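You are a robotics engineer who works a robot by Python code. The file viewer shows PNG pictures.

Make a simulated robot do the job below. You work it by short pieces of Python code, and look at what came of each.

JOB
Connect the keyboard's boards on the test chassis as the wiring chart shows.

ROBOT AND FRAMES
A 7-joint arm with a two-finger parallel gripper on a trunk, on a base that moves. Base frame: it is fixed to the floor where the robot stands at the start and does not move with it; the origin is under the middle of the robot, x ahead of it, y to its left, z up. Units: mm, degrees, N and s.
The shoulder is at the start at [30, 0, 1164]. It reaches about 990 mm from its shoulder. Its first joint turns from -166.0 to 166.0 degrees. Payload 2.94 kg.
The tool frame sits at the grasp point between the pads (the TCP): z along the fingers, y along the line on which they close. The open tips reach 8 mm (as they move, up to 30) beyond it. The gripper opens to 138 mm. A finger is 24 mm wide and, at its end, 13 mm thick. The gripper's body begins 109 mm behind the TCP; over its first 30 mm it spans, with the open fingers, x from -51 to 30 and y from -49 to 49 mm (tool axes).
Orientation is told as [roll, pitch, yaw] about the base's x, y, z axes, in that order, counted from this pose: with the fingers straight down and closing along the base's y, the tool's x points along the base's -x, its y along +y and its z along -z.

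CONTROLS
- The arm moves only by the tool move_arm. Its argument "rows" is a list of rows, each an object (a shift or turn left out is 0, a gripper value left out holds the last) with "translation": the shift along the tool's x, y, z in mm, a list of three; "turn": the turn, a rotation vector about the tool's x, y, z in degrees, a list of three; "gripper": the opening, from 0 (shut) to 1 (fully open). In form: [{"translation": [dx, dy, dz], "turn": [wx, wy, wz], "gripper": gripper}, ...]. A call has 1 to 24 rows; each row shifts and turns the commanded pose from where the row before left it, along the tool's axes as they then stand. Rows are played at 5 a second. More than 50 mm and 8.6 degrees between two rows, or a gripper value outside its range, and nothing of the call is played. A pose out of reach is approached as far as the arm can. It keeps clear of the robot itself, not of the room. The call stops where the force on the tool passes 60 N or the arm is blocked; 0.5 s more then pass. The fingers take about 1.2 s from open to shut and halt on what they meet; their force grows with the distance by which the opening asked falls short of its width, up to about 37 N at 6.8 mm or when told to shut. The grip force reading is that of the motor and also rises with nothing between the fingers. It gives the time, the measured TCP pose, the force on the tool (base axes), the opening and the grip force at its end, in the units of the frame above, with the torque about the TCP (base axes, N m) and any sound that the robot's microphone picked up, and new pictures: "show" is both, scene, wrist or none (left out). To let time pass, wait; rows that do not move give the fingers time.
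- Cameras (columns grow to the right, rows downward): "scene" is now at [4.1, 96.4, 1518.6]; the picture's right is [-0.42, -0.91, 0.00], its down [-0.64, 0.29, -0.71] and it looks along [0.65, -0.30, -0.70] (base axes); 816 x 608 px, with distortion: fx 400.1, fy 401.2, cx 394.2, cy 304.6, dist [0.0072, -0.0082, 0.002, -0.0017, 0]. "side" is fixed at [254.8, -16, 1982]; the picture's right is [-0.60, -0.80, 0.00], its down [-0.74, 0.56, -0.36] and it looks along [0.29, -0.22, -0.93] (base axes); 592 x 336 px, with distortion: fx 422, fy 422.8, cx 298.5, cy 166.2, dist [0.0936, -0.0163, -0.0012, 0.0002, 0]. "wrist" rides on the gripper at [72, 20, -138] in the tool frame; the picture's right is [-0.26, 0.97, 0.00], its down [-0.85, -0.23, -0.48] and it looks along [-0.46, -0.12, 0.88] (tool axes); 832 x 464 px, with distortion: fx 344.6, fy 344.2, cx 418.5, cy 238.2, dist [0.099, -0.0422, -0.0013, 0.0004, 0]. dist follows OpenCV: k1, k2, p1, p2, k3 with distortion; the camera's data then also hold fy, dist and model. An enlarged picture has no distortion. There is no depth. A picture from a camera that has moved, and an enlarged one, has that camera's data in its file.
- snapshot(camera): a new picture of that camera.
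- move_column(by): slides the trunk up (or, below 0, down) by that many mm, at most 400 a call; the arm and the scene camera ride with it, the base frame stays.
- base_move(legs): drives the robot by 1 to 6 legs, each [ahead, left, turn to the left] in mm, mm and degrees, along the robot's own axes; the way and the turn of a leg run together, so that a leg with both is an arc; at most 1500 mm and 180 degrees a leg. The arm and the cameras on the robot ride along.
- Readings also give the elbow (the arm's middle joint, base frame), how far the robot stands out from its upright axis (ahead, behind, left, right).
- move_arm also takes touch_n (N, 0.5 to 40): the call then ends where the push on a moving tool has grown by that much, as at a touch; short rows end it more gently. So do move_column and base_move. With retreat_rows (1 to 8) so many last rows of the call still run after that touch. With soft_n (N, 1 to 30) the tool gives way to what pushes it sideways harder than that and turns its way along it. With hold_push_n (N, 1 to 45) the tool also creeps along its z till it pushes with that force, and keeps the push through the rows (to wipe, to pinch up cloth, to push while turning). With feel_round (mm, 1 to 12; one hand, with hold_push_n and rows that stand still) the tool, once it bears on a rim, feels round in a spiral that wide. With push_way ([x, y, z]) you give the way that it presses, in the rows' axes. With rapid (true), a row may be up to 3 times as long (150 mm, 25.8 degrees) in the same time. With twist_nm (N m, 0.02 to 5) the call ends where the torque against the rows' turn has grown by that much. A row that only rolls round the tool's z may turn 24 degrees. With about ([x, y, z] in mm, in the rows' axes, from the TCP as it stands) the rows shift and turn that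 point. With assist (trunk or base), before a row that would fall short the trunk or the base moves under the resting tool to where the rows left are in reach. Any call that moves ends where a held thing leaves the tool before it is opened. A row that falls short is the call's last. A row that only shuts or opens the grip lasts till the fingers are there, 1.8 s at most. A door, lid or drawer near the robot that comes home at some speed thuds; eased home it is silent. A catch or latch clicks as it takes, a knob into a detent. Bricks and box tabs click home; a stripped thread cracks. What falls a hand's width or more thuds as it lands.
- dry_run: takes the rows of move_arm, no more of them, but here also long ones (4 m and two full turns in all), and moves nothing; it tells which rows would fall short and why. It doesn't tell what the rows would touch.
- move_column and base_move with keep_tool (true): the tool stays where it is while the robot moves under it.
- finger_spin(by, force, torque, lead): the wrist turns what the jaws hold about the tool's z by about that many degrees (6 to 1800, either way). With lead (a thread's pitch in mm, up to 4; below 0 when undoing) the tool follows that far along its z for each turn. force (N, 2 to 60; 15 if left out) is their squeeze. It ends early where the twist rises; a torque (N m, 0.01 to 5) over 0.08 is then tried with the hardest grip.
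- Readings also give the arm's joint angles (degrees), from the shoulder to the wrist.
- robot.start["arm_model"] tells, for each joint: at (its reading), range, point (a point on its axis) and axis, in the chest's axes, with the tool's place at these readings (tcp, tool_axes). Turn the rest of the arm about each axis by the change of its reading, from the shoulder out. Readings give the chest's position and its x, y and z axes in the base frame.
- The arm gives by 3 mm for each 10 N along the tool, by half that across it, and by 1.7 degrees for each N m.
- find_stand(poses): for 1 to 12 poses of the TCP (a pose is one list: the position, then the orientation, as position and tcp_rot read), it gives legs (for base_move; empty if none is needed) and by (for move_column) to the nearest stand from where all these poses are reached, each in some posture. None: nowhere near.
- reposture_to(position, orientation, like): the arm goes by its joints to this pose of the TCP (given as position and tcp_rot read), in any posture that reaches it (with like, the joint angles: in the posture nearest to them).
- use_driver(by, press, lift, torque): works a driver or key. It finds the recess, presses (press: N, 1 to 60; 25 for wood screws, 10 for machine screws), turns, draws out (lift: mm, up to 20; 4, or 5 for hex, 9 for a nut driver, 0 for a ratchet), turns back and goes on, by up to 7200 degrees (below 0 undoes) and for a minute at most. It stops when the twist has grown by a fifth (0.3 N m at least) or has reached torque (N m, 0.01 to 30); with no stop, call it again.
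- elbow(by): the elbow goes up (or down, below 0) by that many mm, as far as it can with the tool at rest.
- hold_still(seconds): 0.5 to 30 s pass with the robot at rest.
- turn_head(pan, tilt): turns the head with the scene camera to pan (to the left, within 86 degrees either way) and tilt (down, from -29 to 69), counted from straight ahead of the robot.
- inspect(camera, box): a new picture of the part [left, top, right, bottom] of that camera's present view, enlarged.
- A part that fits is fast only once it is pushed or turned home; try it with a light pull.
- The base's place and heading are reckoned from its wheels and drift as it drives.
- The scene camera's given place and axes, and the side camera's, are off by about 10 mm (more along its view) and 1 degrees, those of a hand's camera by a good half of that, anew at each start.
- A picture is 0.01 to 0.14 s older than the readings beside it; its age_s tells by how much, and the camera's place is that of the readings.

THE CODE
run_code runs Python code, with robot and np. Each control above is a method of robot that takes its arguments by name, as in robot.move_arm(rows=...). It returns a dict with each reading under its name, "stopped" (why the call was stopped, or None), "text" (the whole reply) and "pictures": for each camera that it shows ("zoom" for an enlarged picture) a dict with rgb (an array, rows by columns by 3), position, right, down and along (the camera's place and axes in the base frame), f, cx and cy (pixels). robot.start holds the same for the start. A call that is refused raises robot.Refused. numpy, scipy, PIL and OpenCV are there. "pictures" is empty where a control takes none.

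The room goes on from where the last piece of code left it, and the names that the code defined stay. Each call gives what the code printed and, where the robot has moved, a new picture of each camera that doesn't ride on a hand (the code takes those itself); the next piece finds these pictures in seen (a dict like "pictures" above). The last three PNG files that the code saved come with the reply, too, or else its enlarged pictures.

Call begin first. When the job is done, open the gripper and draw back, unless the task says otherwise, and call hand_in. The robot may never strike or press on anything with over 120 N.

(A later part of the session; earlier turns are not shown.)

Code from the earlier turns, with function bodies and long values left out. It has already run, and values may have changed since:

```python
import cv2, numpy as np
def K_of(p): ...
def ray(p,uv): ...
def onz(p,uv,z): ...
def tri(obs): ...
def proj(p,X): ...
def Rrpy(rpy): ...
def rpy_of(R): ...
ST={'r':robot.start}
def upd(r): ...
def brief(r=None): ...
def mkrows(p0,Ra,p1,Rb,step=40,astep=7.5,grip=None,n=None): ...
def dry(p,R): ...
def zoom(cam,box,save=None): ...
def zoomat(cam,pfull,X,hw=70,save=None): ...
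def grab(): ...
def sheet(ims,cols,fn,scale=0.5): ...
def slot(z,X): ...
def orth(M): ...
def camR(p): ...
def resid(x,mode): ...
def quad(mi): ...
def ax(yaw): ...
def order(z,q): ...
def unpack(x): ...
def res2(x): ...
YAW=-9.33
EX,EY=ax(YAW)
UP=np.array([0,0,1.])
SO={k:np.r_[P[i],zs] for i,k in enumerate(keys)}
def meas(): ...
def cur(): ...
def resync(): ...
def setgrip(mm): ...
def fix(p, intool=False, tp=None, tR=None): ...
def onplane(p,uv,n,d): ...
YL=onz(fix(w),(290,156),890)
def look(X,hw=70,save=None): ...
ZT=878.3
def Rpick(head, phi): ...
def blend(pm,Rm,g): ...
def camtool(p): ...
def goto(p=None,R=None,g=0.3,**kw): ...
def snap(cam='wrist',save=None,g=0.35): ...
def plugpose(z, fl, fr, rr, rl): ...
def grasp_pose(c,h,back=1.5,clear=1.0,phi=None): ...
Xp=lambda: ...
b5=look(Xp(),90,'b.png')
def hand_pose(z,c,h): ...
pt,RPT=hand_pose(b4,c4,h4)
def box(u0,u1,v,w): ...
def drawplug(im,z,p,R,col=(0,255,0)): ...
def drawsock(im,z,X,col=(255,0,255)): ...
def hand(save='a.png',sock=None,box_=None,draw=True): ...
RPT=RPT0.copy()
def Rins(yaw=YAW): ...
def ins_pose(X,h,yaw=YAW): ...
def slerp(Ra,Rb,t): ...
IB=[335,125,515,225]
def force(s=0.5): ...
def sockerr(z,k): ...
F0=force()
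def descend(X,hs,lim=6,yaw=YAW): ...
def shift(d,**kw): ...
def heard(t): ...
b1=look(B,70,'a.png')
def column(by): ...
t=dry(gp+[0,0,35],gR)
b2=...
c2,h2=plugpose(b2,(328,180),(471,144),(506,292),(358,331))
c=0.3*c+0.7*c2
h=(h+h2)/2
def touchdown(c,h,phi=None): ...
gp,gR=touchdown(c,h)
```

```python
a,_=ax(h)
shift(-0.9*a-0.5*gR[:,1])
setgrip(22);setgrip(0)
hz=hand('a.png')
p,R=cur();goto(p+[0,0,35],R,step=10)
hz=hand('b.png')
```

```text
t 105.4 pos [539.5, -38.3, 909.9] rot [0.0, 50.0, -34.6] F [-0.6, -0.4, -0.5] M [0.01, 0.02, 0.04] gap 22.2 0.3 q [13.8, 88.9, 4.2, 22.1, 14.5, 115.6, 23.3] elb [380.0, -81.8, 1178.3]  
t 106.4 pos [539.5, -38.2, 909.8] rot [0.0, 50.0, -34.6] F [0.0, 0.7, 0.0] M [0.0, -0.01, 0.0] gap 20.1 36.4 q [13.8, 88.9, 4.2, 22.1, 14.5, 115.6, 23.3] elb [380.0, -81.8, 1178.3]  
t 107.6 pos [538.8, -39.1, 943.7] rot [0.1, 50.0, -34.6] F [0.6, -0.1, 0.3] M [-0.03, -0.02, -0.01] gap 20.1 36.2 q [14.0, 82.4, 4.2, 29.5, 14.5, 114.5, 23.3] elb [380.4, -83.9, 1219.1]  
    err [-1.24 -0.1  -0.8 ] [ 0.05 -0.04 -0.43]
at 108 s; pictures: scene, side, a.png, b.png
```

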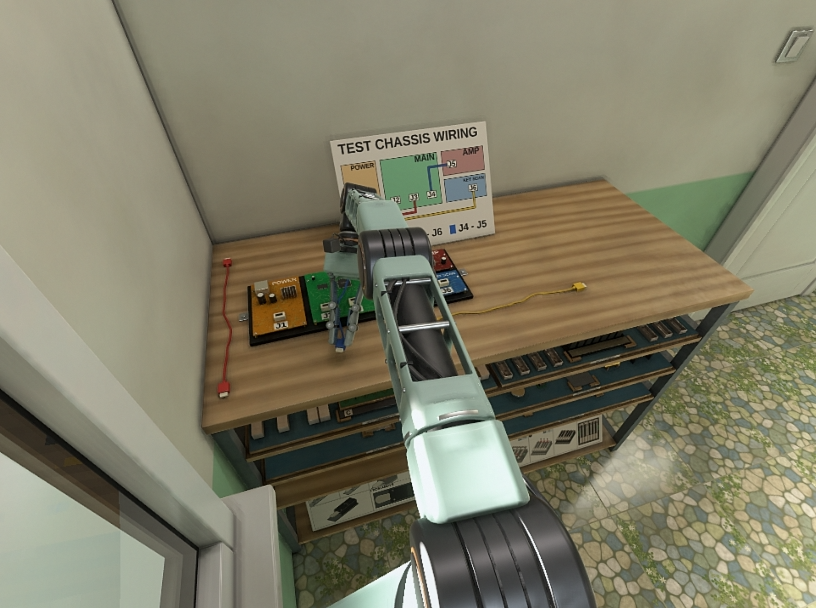

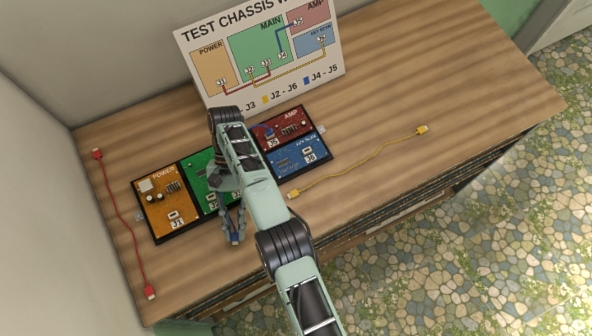

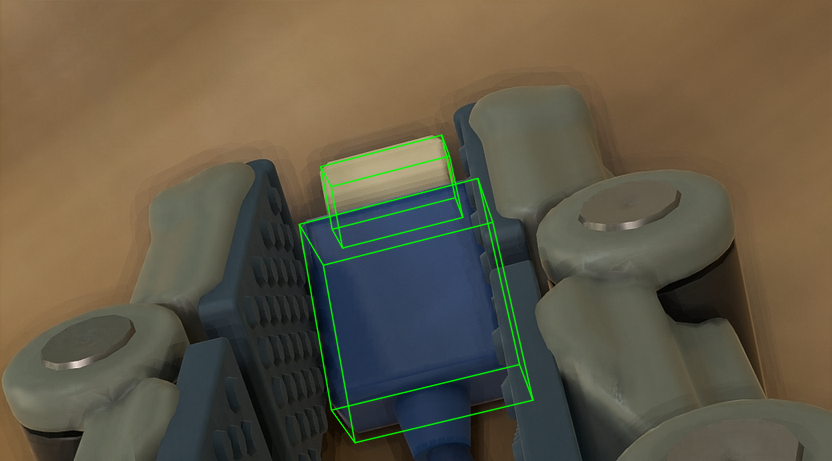

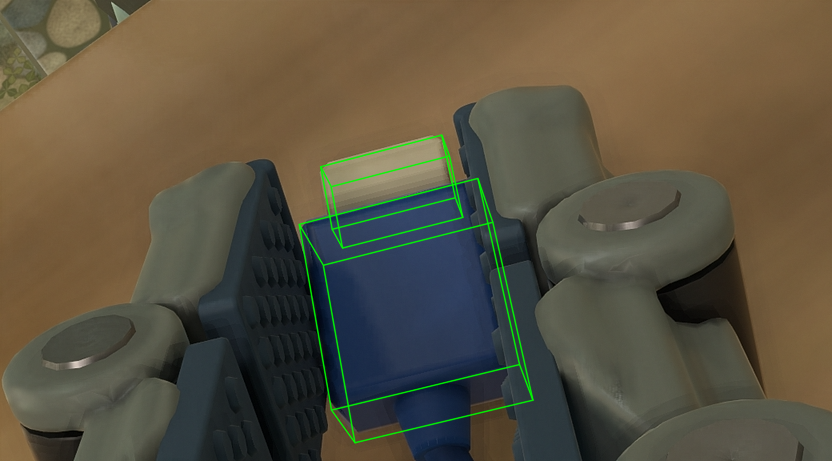

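```python
iR=Rins()
goto([545,-60,990],slerp(gR,iR,0.3),astep=6)
goto([560,-80,1010],slerp(gR,iR,0.7),astep=6)
column(-190)
goto([580,-110,1005],iR,astep=6)
snap('wrist','w.png');hz=hand('a.png')
```

```text
t 109.0 pos [545.0, -60.0, 990.5] rot [4.6, 23.1, -25.4] F [-0.6, -1.0, -0.7] M [0.0, 0.01, 0.0] gap 20.1 37.1 q [13.0, 51.4, 2.1, 71.8, 8.5, 78.3, 11.7] elb [324.1, -65.0, 1403.3]  
    err [0.  0.  0.5] [-0.06  0.05  0.04]
t 110.9 pos [560.7, -81.4, 1010.7] rot [4.6, -13.3, -17.5] F [0.2, 0.3, -0.1] M [0.0, 0.03, -0.04] gap 20.1 36.7 q [11.4, 29.0, 1.7, 107.1, 3.9, 30.2, 3.9] elb [232.0, -40.7, 1503.1]  
    err [ 0.7 -1.4  0.7] [ 0.11 -0.23 -0.12]
t 114.2 pos [560.2, -79.6, 1011.2] rot [4.5, -13.2, -17.5] F [0.6, 0.1, -0.2] M [-0.01, 0.0, -0.04] gap 20.1 36.9 q [11.1, 15.4, 1.4, 93.0, 2.8, 57.9, 6.0] elb [157.2, -24.6, 1353.8]  
t 115.6 pos [580.5, -111.4, 1003.6] rot [-0.1, -40.3, -9.0] F [-1.0, -0.5, 0.1] M [-0.06, 0.0, 0.0] gap 20.1 37.0 q [14.9, 6.1, 2.6, 116.2, 6.3, 17.6, -8.7] elb [97.8, -17.7, 1368.1]  
    err [ 0.5 -1.4 -1.4] [-0.12 -0.28  0.27]
at 116 s; pictures: scene, side, w.png, a.png
```

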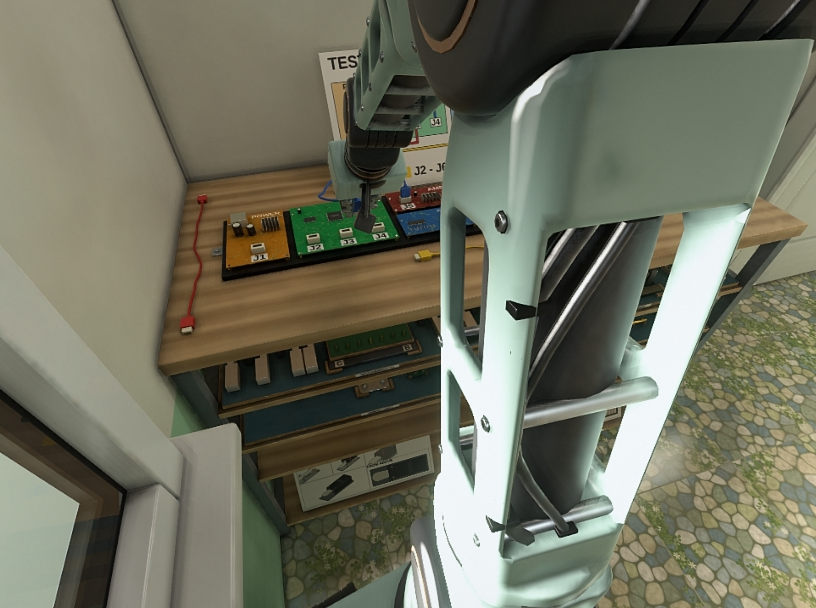

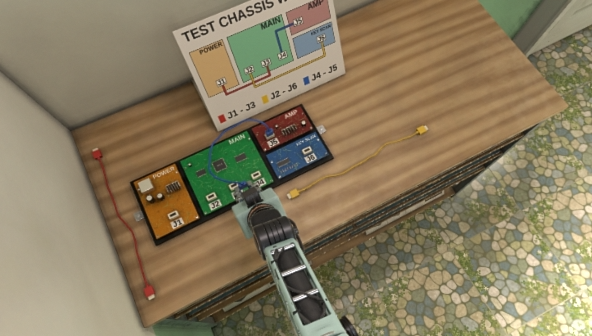

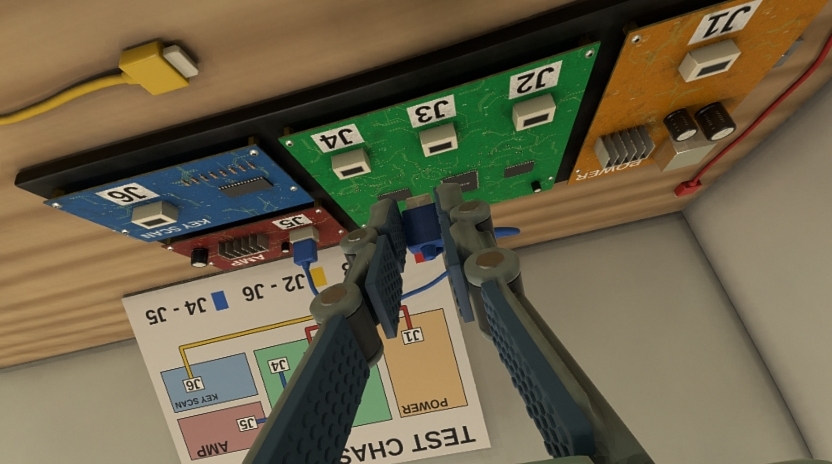

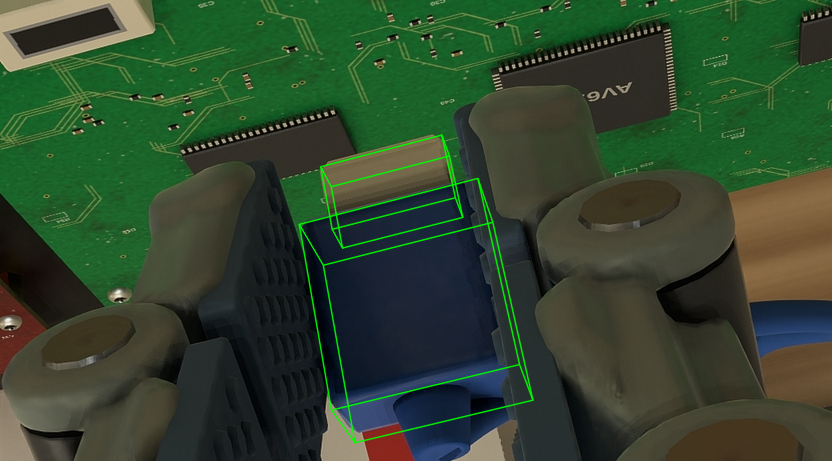

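```python
def canon(z,f=3200,c=(0.012,-0.062),size=(520,680),gam=0.6):
    s=f/z['f'];M=np.array([[s,0,size[0]/2-s*z['cx']-f*c[0]],[0,s,size[1]/2-s*z['cy']-f*c[1]]])
    im=cv2.warpAffine(z['rgb'],M,size,flags=cv2.INTER_CUBIC)
    q=fix(z,True);q.update(f=f,fy=f,cx=size[0]/2-f*c[0],cy=size[1]/2-f*c[1])
    return ((im/255.)**gam*255).astype(np.uint8),q
i1,q1=canon(b5);i2,q2=canon(hz,gam=0.45)
o=[]
for im,q in ((i1,q1),(i2,q2)):
    im=im.copy();drawplug(im,q,pt,RPT);o.append(im)
sheet([i1,i2],2,'a.png',1);sheet(o,2,'b.png',1)
```

```text
at 116 s; pictures: a.png, b.png
```

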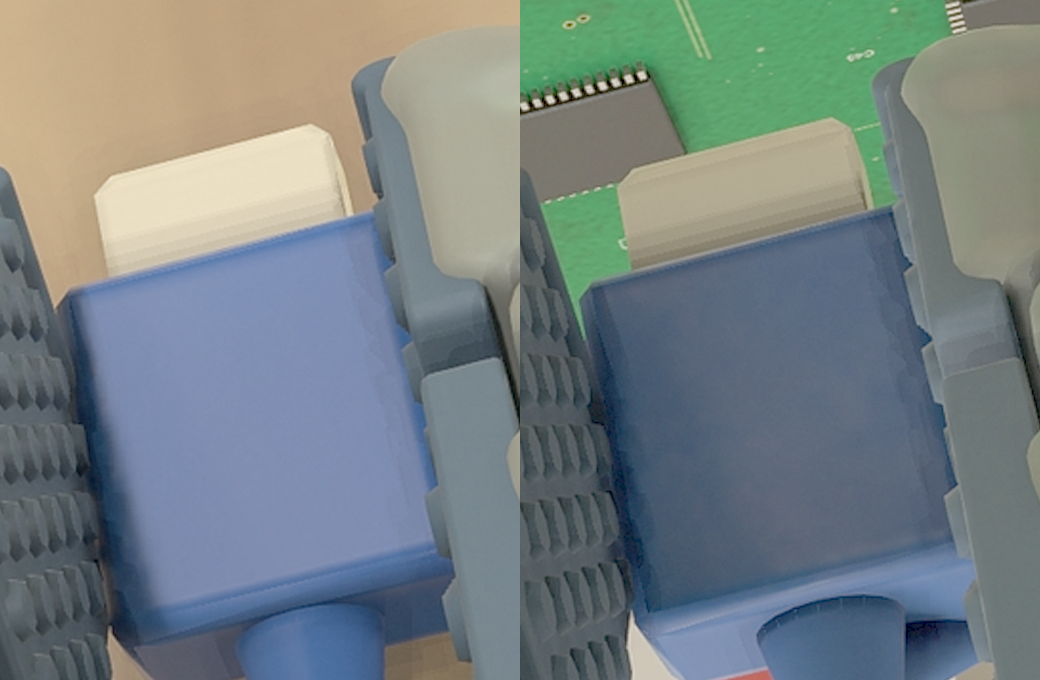

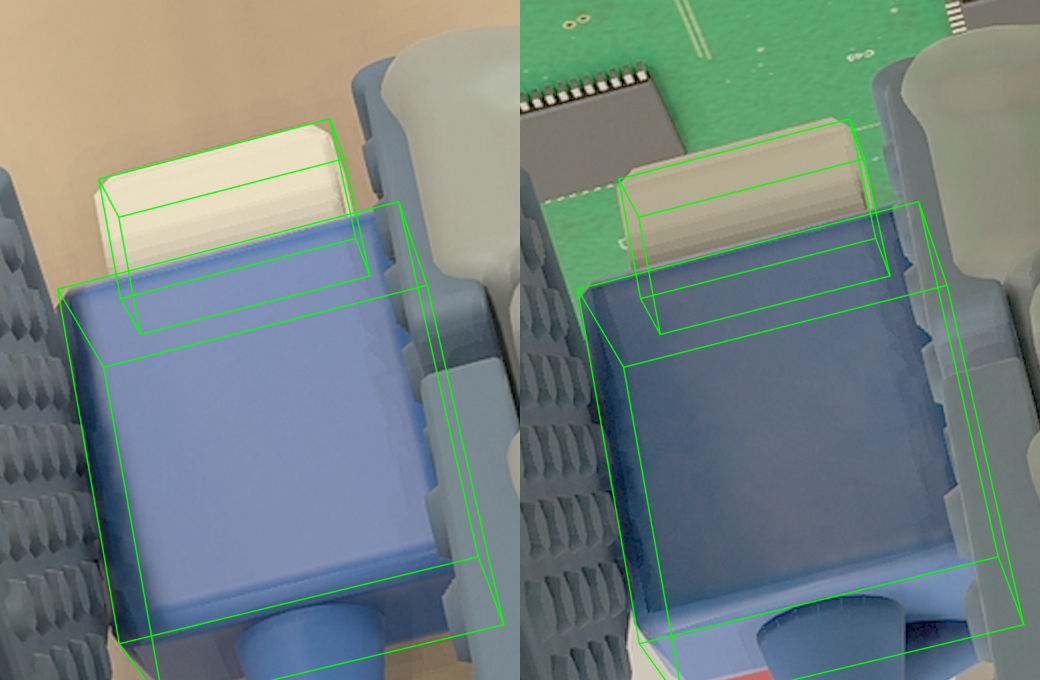

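```python
def align(k,off=1.0,offy=0.0):
    global F0
    goto(*ins_pose(SO[k],40),step=20)
    goto(*ins_pose(SO[k],12),step=10)
    hz=hand('a.png',k,IB);d=sockerr(hz,k)
    X=SO[k]+d+off*EX+offy*EY
    goto(*ins_pose(X,5),g=0,step=6);ST['fresh']=False
    hz=hand('a.png',k,IB);d2=sockerr(hz,k)
    X=SO[k]+(d2 if np.any(d2) else d)+off*EX+offy*EY
    F0=force(1.0)
    return X
def step(d):
    r=shift(d);t=r['text'];F=force()-F0;t+='\n'+ST['r']['text'];hd=heard(t)
    print('cmd z %.1f'%cur()[0][2],'F(ex,ey,z) %.1f %.1f %.1f'%(F@EX,F@EY,F[2]),'pos',ST['r']['position'],'M',ST['r']['moment'],hd)
    return F,hd
def start_in(X,k):
    goto(*ins_pose(X,1),g=0,quiet=True);ST['fresh']=False
    lat=np.zeros(3)
    for i in range(6):
        F,hd=step(np.array([0,0,-1.])+lat)
        lat=np.clip(np.r_[F[:2],0]*0.25,-0.6,0.6) if np.hypot(F[0],F[1])>1.0 else np.zeros(3)
        if F[2]>4.5: break
    return hand('b.png',None,IB,draw=False)
X=align('J4');hz=start_in(X,'J4')
```

```text
t 116.8 pos [609.4, -164.1, 988.7] rot [0.2, -39.9, -9.5] F [-0.2, -0.1, 0.3] M [0.03, 0.04, 0.02] gap 20.1 36.7 q [23.0, 13.5, 5.3, 109.5, 14.9, 18.1, -21.4] elb [139.0, -42.8, 1359.3]  
    err [-0.73 -1.09  0.1 ] [ 0.17  0.07 -0.04]
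t 118.0 pos [610.5, -162.3, 958.7] rot [0.1, -39.9, -9.5] F [-0.1, -0.6, 1.0] M [0.0, 0.03, 0.01] gap 20.1 36.8 q [24.3, 15.8, 7.0, 111.7, 16.6, 13.6, -23.5] elb [149.8, -49.3, 1350.4]  
    err [ 0.37  0.71 -1.9 ] [ 0.09  0.09 -0.11]
slot seen off by ex 0.96 ey -0.37 sides [15.17  5.88 15.29  6.15]
t 118.7 pos [611.8, -163.7, 954.0] rot [0.1, -39.9, -9.5] F [-0.3, -0.6, 0.5] M [-0.05, 0.0, -0.04] gap 20.1 36.9 q [24.6, 16.5, 7.4, 111.7, 16.8, 12.8, -23.9] elb [154.9, -52.8, 1352.4]  
    err [-0.2 -0.   0.4] [ 0.09  0.09 -0.11]
slot seen off by ex -0.07 ey -0.57 sides [15.31  6.11 15.17  6.12]
cmd z 948.6 F(ex,ey,z) 0.7 0.2 0.4 pos [609.8, -163.6, 949.1] M [-0.01, -0.05, 0.03] []
cmd z 947.6 F(ex,ey,z) -0.1 0.3 1.5 pos [610.6, -163.9, 948.2] M [-0.02, -0.04, 0.0] []
cmd z 946.6 F(ex,ey,z) 0.7 0.1 2.0 pos [610.8, -164.0, 948.6] M [-0.04, -0.06, -0.01] []
cmd z 945.6 F(ex,ey,z) 0.7 -0.4 2.9 pos [610.8, -163.4, 948.0] M [-0.03, -0.13, 0.01] []
cmd z 944.6 F(ex,ey,z) 0.7 -0.5 4.3 pos [610.8, -163.3, 947.9] M [-0.02, -0.09, 0.0] []
cmd z 943.6 F(ex,ey,z) -0.2 -0.2 5.6 pos [610.7, -163.3, 947.5] M [-0.02, -0.12, 0.0] []
at 125 s; pictures: scene, side, a.png, b.png
```

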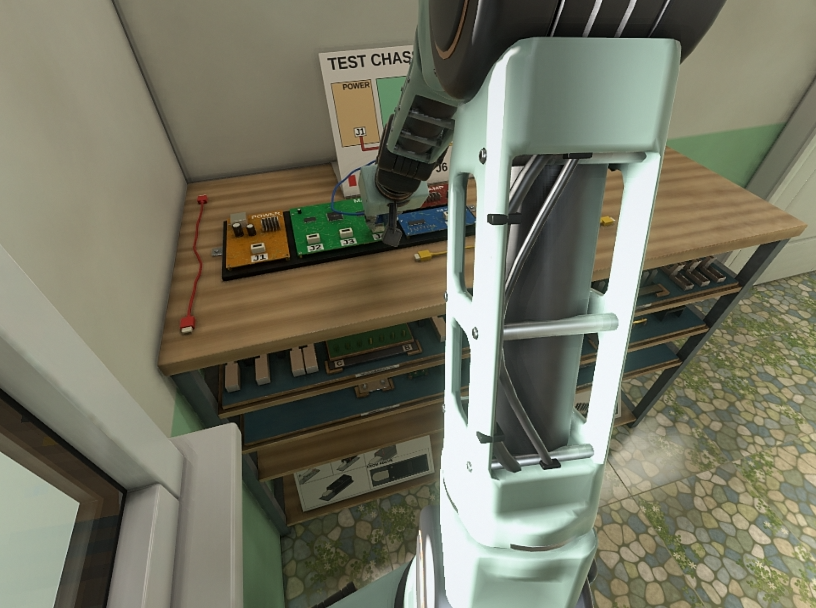

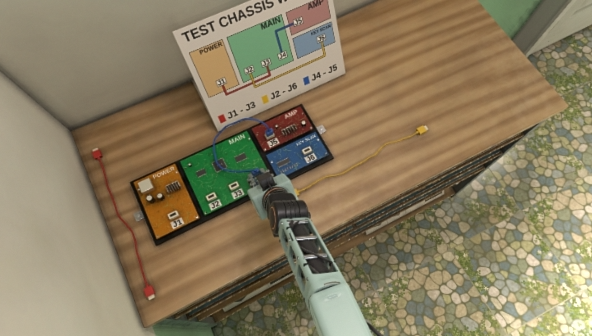

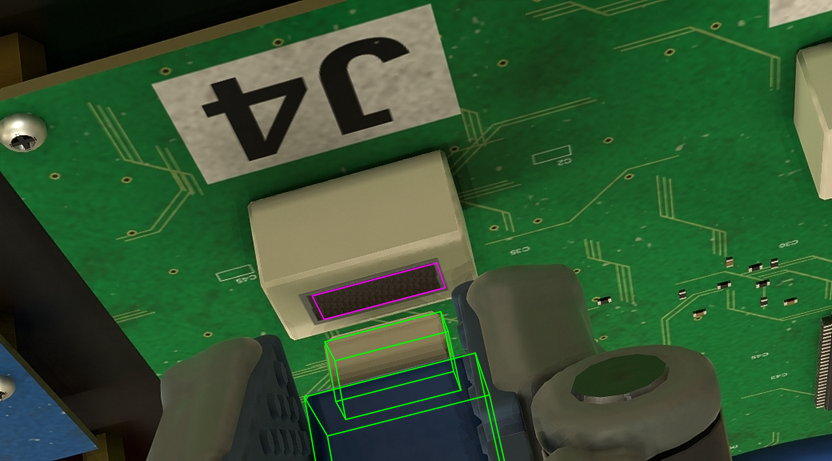

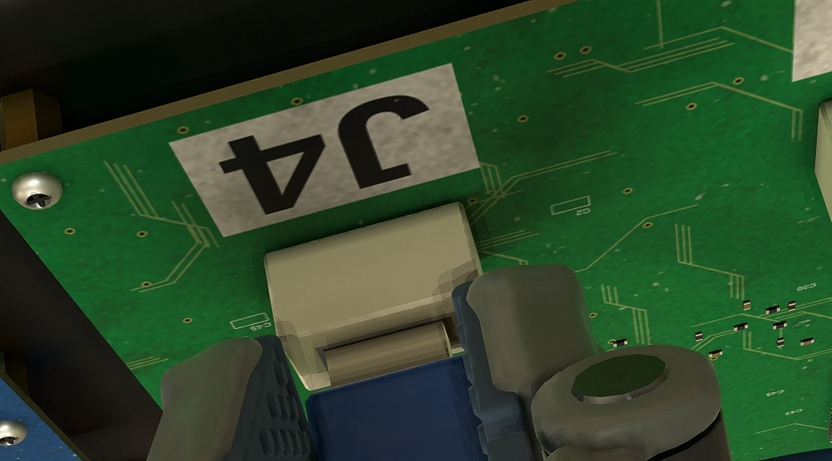

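```python
def push_home(lim=16):
    lat=np.zeros(3);snapped=False
    for i in range(16):
        F,hd=step(np.array([0,0,-1.3])+lat)
        lat=np.clip(np.r_[F[:2],0]*0.2,-0.5,0.5) if np.hypot(F[0],F[1])>1.2 else np.zeros(3)
        snapped|=any('snap' in x or 'click' in x for x in hd)
        if F[2]>(12 if snapped else lim): break
    hand('a.png',None,IB,draw=False);return snapped
print(push_home())
```

```text
cmd z 942.3 F(ex,ey,z) -0.4 -0.1 7.2 pos [609.9, -163.1, 945.9] M [-0.05, -0.11, 0.01] []
cmd z 941.0 F(ex,ey,z) -0.6 0.4 7.4 pos [610.2, -163.8, 945.9] M [-0.02, -0.15, 0.03] []
cmd z 939.7 F(ex,ey,z) -0.7 0.2 9.2 pos [611.0, -163.2, 944.6] M [-0.06, -0.18, -0.03] []
cmd z 938.4 F(ex,ey,z) -0.7 0.2 9.9 pos [611.0, -163.2, 944.4] M [-0.04, -0.23, 0.01] []
cmd z 937.1 F(ex,ey,z) -1.7 0.3 8.0 pos [610.7, -163.5, 942.6] M [0.01, -0.14, -0.05] ['heard: snap']
cmd z 935.8 F(ex,ey,z) -0.4 0.2 9.1 pos [610.8, -163.0, 941.7] M [0.0, -0.17, 0.02] []
cmd z 934.5 F(ex,ey,z) -1.2 0.4 10.9 pos [610.8, -163.0, 941.6] M [-0.02, -0.22, -0.01] []
cmd z 933.2 F(ex,ey,z) -1.3 0.5 12.1 pos [610.7, -163.0, 941.6] M [-0.02, -0.23, 0.0] []
True
at 132 s; pictures: scene, side, a.png
```

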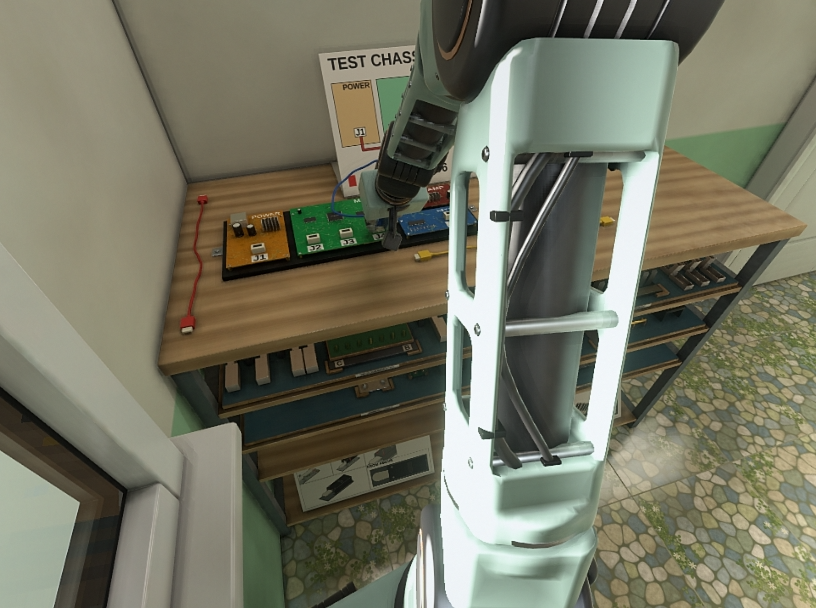

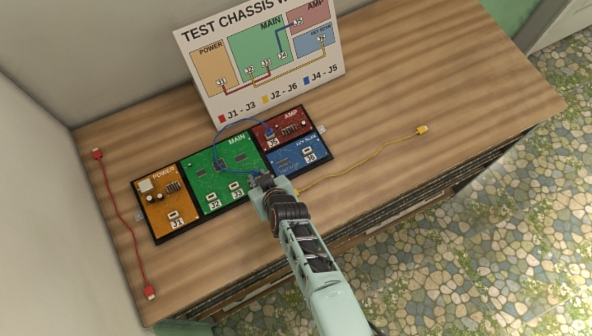

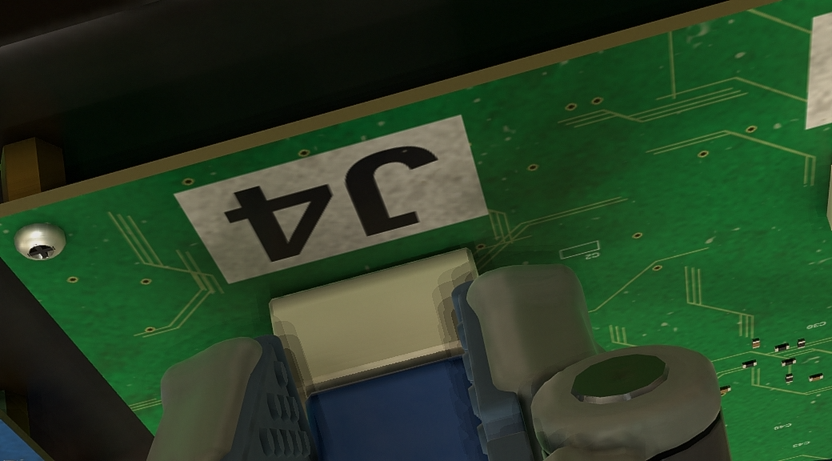

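```python
def release(k,gap=32):
    F,_=step([0,0,5])
    for i in range(10):
        F,_=step([0,0,1.5 if F[2]>3 else 1.0])
        if F[2]<-1.5: break
    shift([0,0,-1.5]);setgrip(gap);resync();p,R=cur()
    goto(p-45*R[:,2]+[0,0,5],step=12)
    look(SO[k]+[0,0,10],80,'b.png');snap('wrist','w.png')
release('J4')
goto([540,-100,1040],[0,-20,-10])
```

```text
cmd z 938.2 F(ex,ey,z) 0.5 -0.1 4.8 pos [610.9, -163.1, 941.8] M [-0.06, -0.11, -0.01] []
cmd z 939.7 F(ex,ey,z) 0.7 -0.1 2.7 pos [611.0, -163.1, 941.9] M [-0.06, -0.12, -0.02] []
cmd z 940.7 F(ex,ey,z) 0.6 -0.6 1.0 pos [611.0, -163.1, 941.9] M [-0.03, -0.08, 0.02] []
cmd z 941.7 F(ex,ey,z) 0.3 0.0 -1.4 pos [611.1, -163.1, 942.0] M [-0.08, 0.0, 0.0] []
cmd z 942.7 F(ex,ey,z) -0.1 0.3 -4.2 pos [611.3, -163.2, 942.1] M [-0.03, 0.1, -0.01] []
t 137.7 pos [611.2, -163.5, 941.3] rot [0.1, -40.1, -9.5] F [0.0, -0.1, 0.3] M [0.02, 0.01, 0.02] gap 31.5 0.0 q [25.5, 17.5, 8.4, 112.6, 17.4, 10.9, -24.8] elb [155.7, -57.0, 1351.3]  
t 139.1 pos [581.4, -158.9, 980.9] rot [0.1, -40.1, -9.5] F [-0.2, 0.3, -0.1] M [0.03, 0.01, 0.01] gap 32.3 0.1 q [26.4, 10.0, 8.2, 115.5, 17.4, 15.7, -24.5] elb [116.6, -40.1, 1364.9]  
    err [-1.2  -0.11  0.18] [0. 0. 0.]
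t 140.2 pos [540.8, -100.3, 1040.1] rot [-0.4, -20.0, -9.6] F [0.1, -0.6, 0.9] M [-0.01, -0.01, 0.02] gap 32.3 0.0 q [13.6, 7.8, 2.8, 99.5, -0.5, 52.8, -1.0] elb [111.2, -17.5, 1366.9]  
    err [ 0.8 -0.3  0.1] [-0.37  0.06  0.26]
at 140 s; pictures: scene, side, b.png, w.png
```

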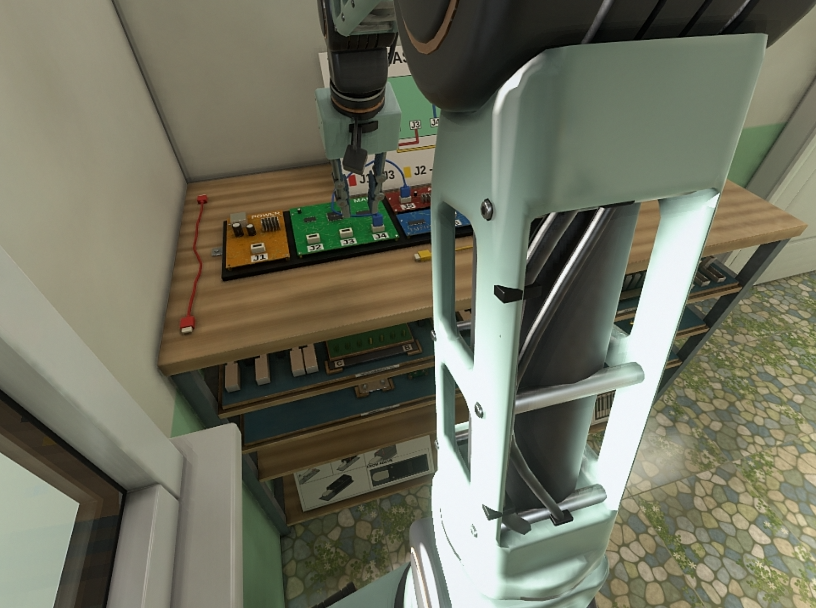

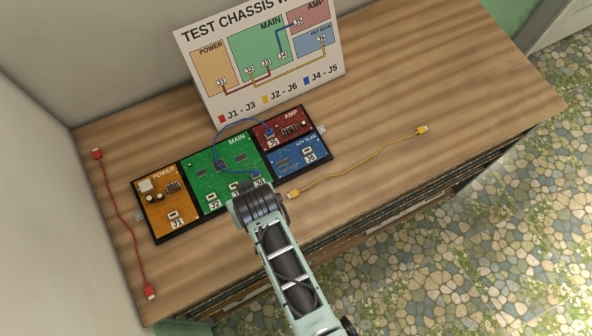

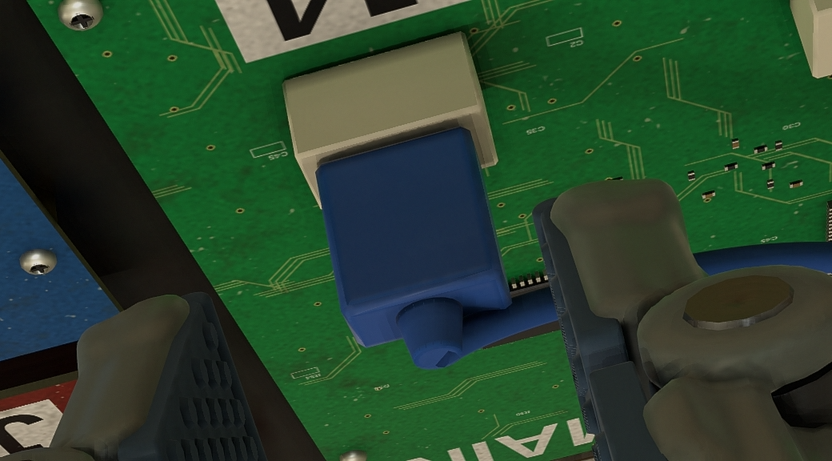

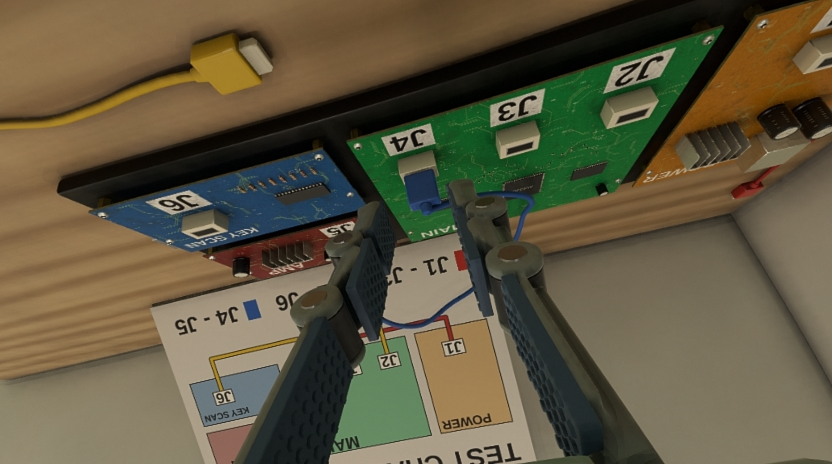

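```python
column(150)
goto([560,70,1030],[0,0,-10],grip=60/138)
wr=fix(snap('wrist','w.png'))
goto([580,60,1030],[20,0,-10])
wr2=fix(snap('wrist','w2.png'))
zoom('side',[50,110,200,336],'c.png');
```

```text
t 143.1 pos [540.5, -100.6, 1038.4] rot [-0.4, -20.0, -9.6] F [0.0, -0.5, 0.1] M [0.0, -0.01, -0.02] gap 32.3 0.0 q [14.2, 17.4, 3.6, 113.3, -2.1, 29.4, 0.4] elb [166.0, -33.9, 1494.7]  
t 144.5 pos [559.4, 72.0, 1032.4] rot [-0.2, 0.4, -10.0] F [0.5, 0.0, 0.1] M [-0.01, 0.01, 0.01] gap 60.1 0.1 q [-3.7, 31.6, 5.8, 89.1, -3.6, 59.8, 20.4] elb [247.3, 15.4, 1450.9]  
    err [-0.6  2.   2.4] [-0.13  0.43  0.  ]
t 145.6 pos [580.8, 60.7, 1031.0] rot [20.3, 0.1, -9.8] F [-0.6, -0.6, 0.4] M [0.01, 0.02, 0.0] gap 60.1 0.1 q [13.7, 33.4, 14.4, 90.4, 15.0, 55.1, -0.5] elb [252.9, -45.9, 1445.3]  
    err [0.8 0.7 1. ] [0.31 0.05 0.2 ]
at 146 s; pictures: scene, side, w.png, w2.png, c.png
```

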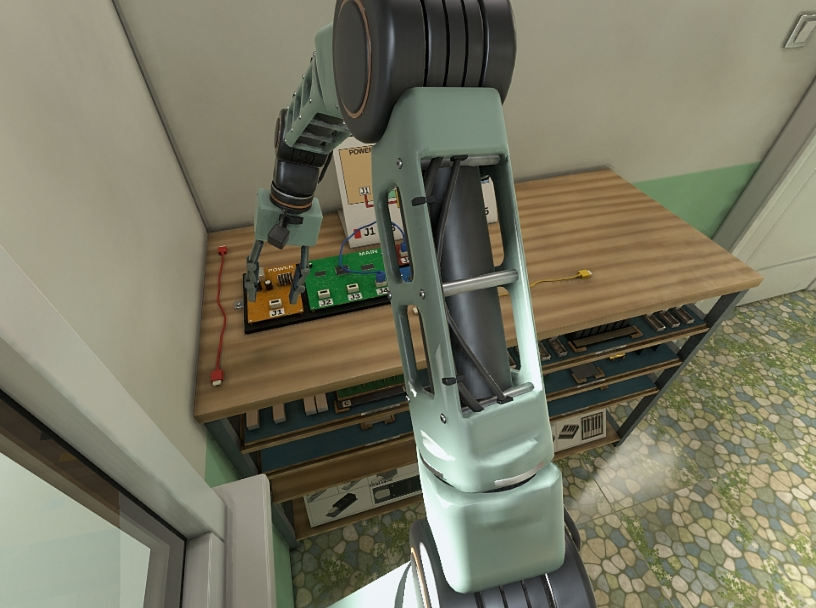

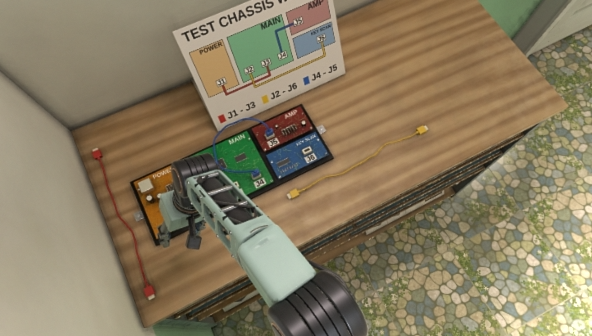

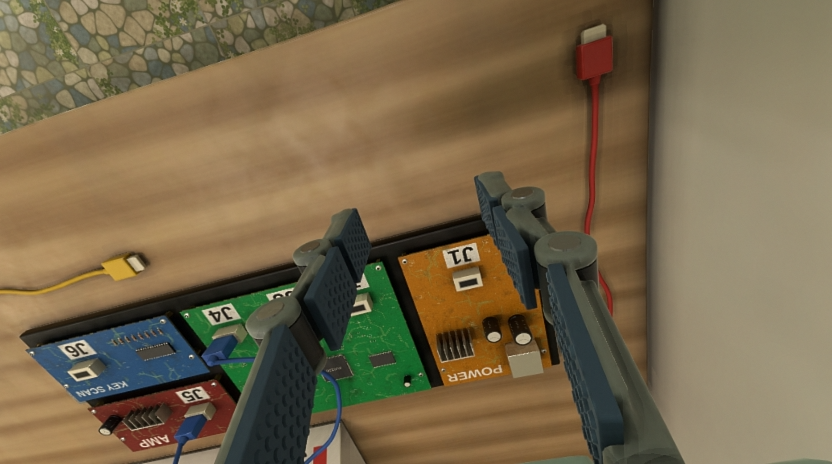

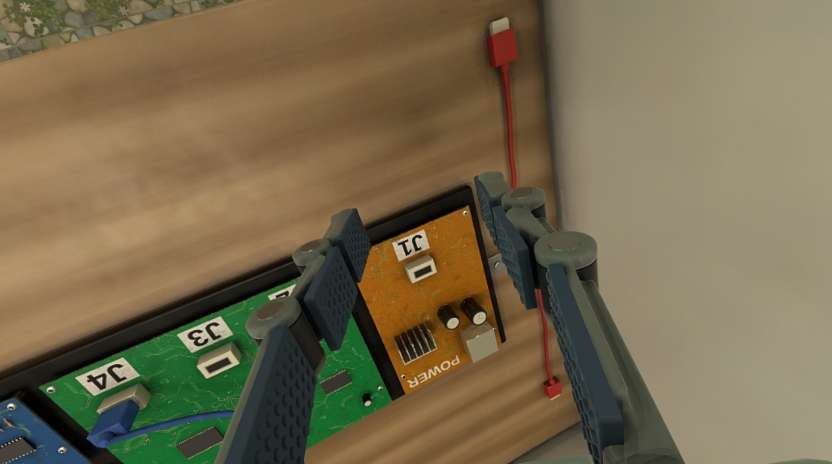

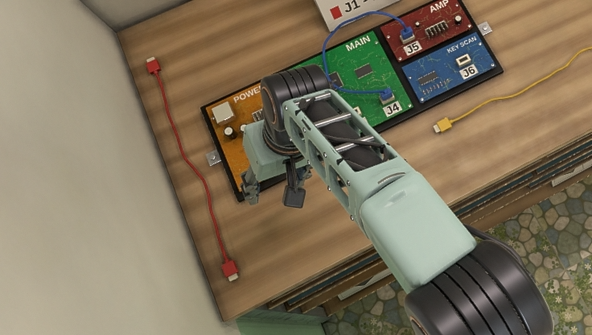

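```python
O=SO['J3']*[1,1,0]
def T(X): X=np.array(X)-O;return np.array([X@EX,X@EY,X[2]])
def W_(u,v,z): return O+u*EX+v*EY+z*UP
for n,z,uv,hh in [('edgeL',wr,(652,10),ZT),('edgeL',wr,(648,200),ZT),('edgeL',wr2,(541,10),ZT),('edgeL',wr2,(559,210),ZT),('front',wr,(200,68),ZT),('front',wr2,(200,12),ZT),('redN',wr,(595,56),888),('redN',wr2,(503,47),888),('redF',wr2,(552,386),888),('chassis FL',wr2,(470,185),890),('chassis BL',wr2,(506,342),890),('tab',wr2,(498,265),880),('cable',wr2,(513,170),881),('cable',wr2,(541,310),881),('chassis FR',wr,(21,334),890)]:
    print(n,onz(z,uv,hh),T(onz(z,uv,hh)))
RN=onz(wr2,(503,47),888)
rz=look(RN,70,'a.png')
print(T([30,0,0]),T(YL))
```

```text
edgeL [542.78 252.79 878.3 ] [-158.79  334.24  878.3 ]
edgeL [683.65 230.95 878.3 ] [-16.23 335.53 878.3 ]
edgeL [543.   254.47 878.3 ] [-158.84  335.93  878.3 ]
edgeL [721.98 225.24 878.3 ] [ 22.51 336.11 878.3 ]
front [437.75 -47.62 878.3 ] [-213.72   20.78  878.3 ]
front [449.54  27.02 878.3 ] [-214.19   96.34  878.3 ]
redN [551.2  209.89 888.  ] [-143.52  293.27  888.  ]
redN [550.77 208.74 888.  ] [-143.76  292.06  888.  ]
redF [946.11 139.41 888.  ] [257.59 287.75 888.  ]
chassis FL [636.87 141.48 890.  ] [-47.89 239.65 890.  ]
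chassis BL [830.23 109.34 890.  ] [148.12 239.29 890.  ]
tab [738.97 140.03 880.  ] [ 53.1  254.77 880.  ]
cable [651.35 189.31 881.  ] [-41.36 289.2  881.  ]
cable [828.89 166.19 881.  ] [137.58 295.17 881.  ]
chassis FR [ 553.9  -367.41  890.  ] [ -47.27 -275.95  890.  ]
[-623.8     1.66    0.  ] [ -88.51 -133.1   890.  ]
at 146 s; pictures: a.png
```

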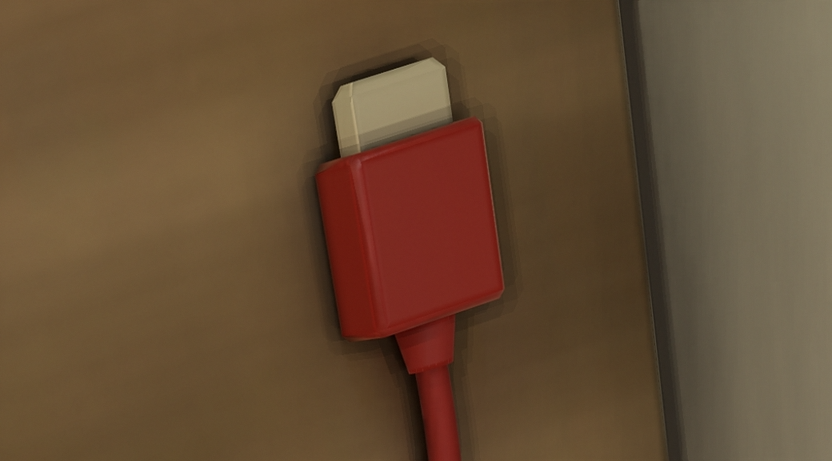

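```python
c,h=plugpose(rz,(358,153),(484,117),(506,296),(379,339));print(T(c))
goto(W_(-144,200,960),[0,0,YAW],grip=30/138)
sp=snap('scene');p,R=cur()
hzs=zoomat('scene',sp,p+R@[0,0,-130],110,'a.png')
print(proj(hzs,[p+R@x for x in ([30,49,-109],[30,-49,-109],[30,49,-139],[30,-49,-139],[12,15,28],[12,-15,28])]))
```

```text
centre [551.75 210.28 888.9 ] len 21.86242643568907 wid 19.43929653732615 head 168.2876935672917 169.51506175712512
[-143.04  293.74  888.9 ]
t 146.6 pos [534.1, 117.4, 961.0] rot [-0.1, 0.0, -9.5] F [-0.2, 0.3, -0.3] M [-0.02, -0.04, -0.03] gap 30.0 0.1 q [-9.9, 34.9, 4.2, 96.8, -3.3, 48.5, 24.9] elb [258.8, 42.7, 1438.2]  
    err [-1.51 -0.53  1.  ] [-0.1   0.02 -0.17]
[[300.73 406.99]
 [538.36 363.68]
 [277.3  355.79]
 [523.68 312.53]
 [461.37 559.53]
 [522.91 546.94]]
at 147 s; pictures: scene, side, a.png
```

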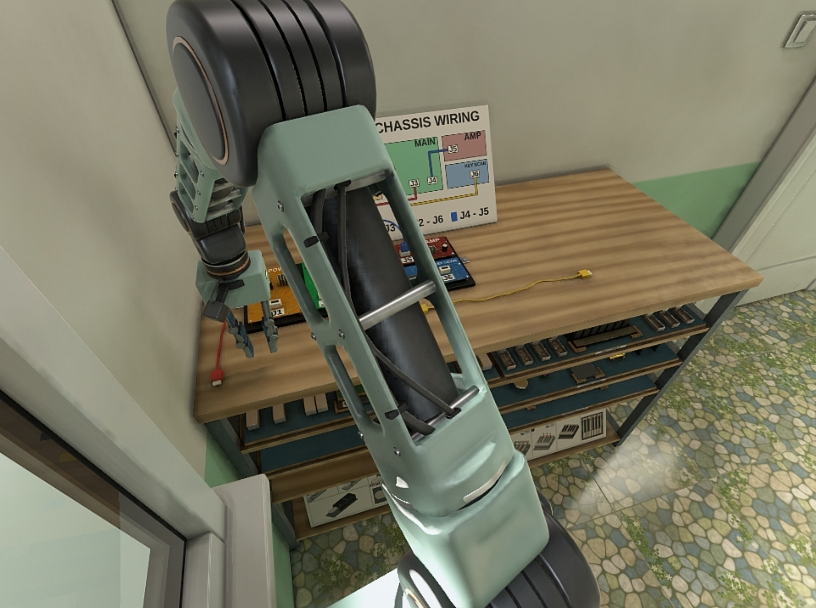

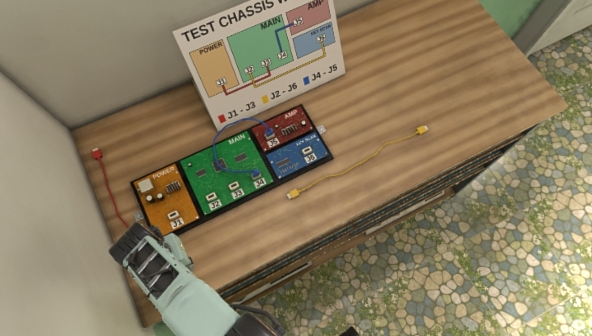

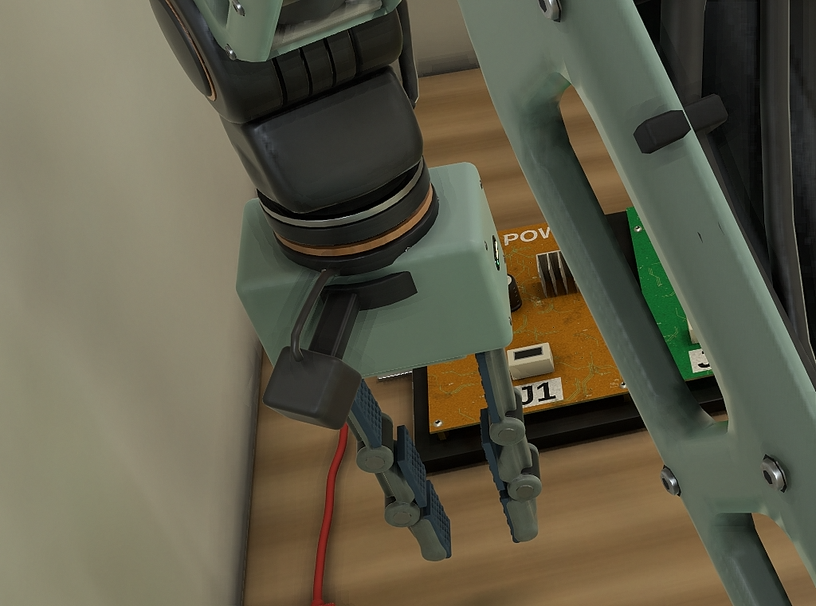

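```python
RR=Rrpy([8,0,h-180])
def rp(dz,dv=0): return np.r_[c[:2],ZT+dz]+dv*EY-RR@[0,0,28]
goto(rp(45,-40),RR,grip=30/138)
goto(rp(35,-2),RR,touch_n=4,step=10)
rz=look(c,80,'a.png');snap('wrist','w.png');
```

```text
t 147.4 pos [542.4, 167.4, 951.4] rot [8.2, -0.2, -11.1] F [-0.2, 0.5, -0.4] M [0.0, -0.05, 0.01] gap 30.0 0.0 q [-8.1, 36.7, 8.5, 96.2, 3.1, 43.7, 23.7] elb [268.8, 38.3, 1429.3]  
    err [-2.11  0.42  0.37] [ 0.16 -0.23 -0.  ]
t 149.3 pos [551.3, 204.6, 941.0] rot [8.2, -0.2, -11.2] F [-0.1, -1.1, 0.2] M [-0.01, 0.02, 0.01] gap 30.0 0.1 q [-12.2, 40.0, 8.1, 92.2, 2.7, 43.9, 27.5] elb [278.9, 58.4, 1420.6]  
    err [ 0.63  0.12 -0.03] [ 0.16 -0.23 -0.1 ]
at 149 s; pictures: scene, side, a.png, w.png
```

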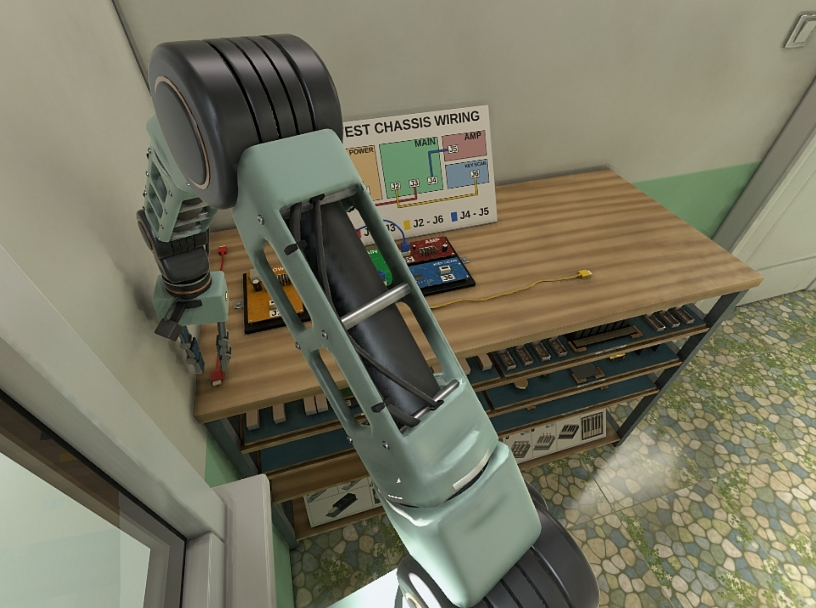

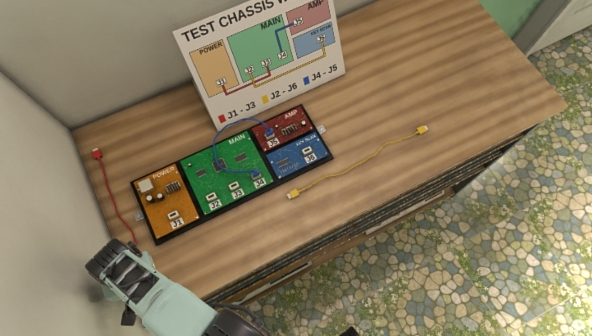

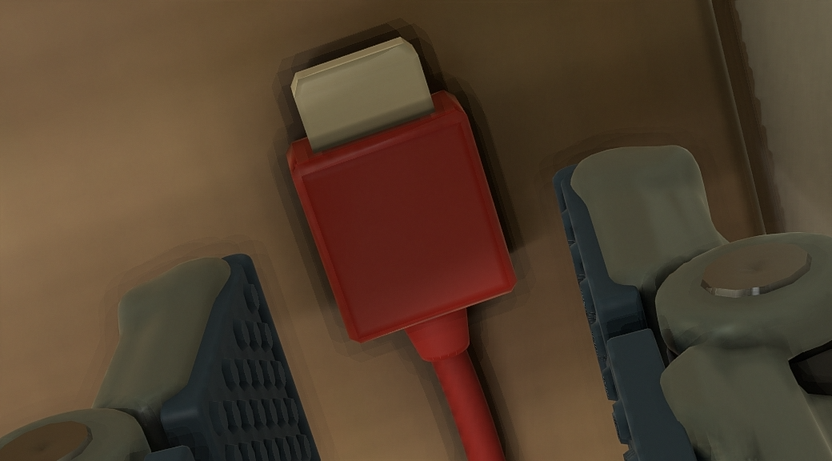

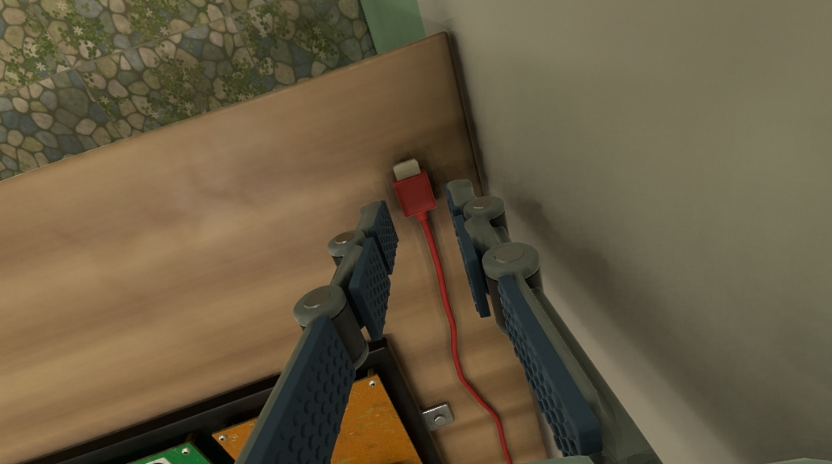

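```python
c,h2=plugpose(rz,(291,168),(466,109),(517,288),(355,344))
RR=Rrpy([8,0,(h+h2)/2-180])
goto(rp(10),RR,step=8,grip=29/138)
F0=force(0.8)
for dz in [7,6,5,4,3,2,1]:
    goto(rp(dz),RR,quiet=True,g=0);F=force()-F0;print(dz,F,ST['r']['position'])
    if np.linalg.norm(F)>1.2: break
goto(rp(dz+1.2),RR,g=0);ST['fresh']=False
hand('a.png',draw=False)
setgrip(23);setgrip(0)
hand('b.png',draw=False);
```

```text
centre [551.14 209.58 888.9 ] len 21.85919824050982 wid 19.740205114802308 head 170.1486685825797 170.36795145953036
t 150.7 pos [551.0, 205.6, 916.7] rot [8.0, 0.2, -10.3] F [0.1, -0.8, 0.3] M [0.0, -0.03, 0.0] gap 28.9 0.0 q [-12.3, 42.6, 8.1, 92.0, 2.4, 42.0, 26.8] elb [292.4, 61.2, 1404.9]  
    err [ 0.56 -0.15  0.67] [0.04 0.2  0.12]
7 [ 0.12 -0.2   0.43] [549.7, 206.0, 914.1]
6 [-0.31 -0.22  0.5 ] [551.0, 204.8, 912.4]
5 [-0.09 -0.32  2.85] [551.0, 204.8, 912.1]
t 154.9 pos [551.0, 204.8, 912.1] rot [7.9, 0.2, -10.4] F [0.7, 0.4, 1.4] M [-0.01, 0.02, 0.0] gap 28.9 0.1 q [-12.5, 43.1, 8.0, 92.2, 2.3, 41.4, 26.8] elb [291.6, 61.2, 1404.8]  
    err [ 0.56 -0.95 -0.13] [-0.06  0.21  0.02]
t 155.5 pos [550.8, 204.7, 912.0] rot [7.9, 0.2, -10.3] F [0.3, -0.3, -0.7] M [-0.02, 0.01, 0.02] gap 23.2 0.1 q [-12.4, 43.1, 8.0, 92.2, 2.3, 41.4, 26.8] elb [291.6, 61.2, 1404.8]  
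t 156.3 pos [550.8, 204.7, 912.0] rot [7.9, 0.2, -10.3] F [-0.7, 0.1, -0.1] M [0.01, -0.02, 0.0] gap 20.8 37.0 q [-12.4, 43.1, 8.0, 92.2, 2.3, 41.4, 26.8] elb [291.6, 61.2, 1404.8]
at 156 s; pictures: scene, side, a.png, b.png
```

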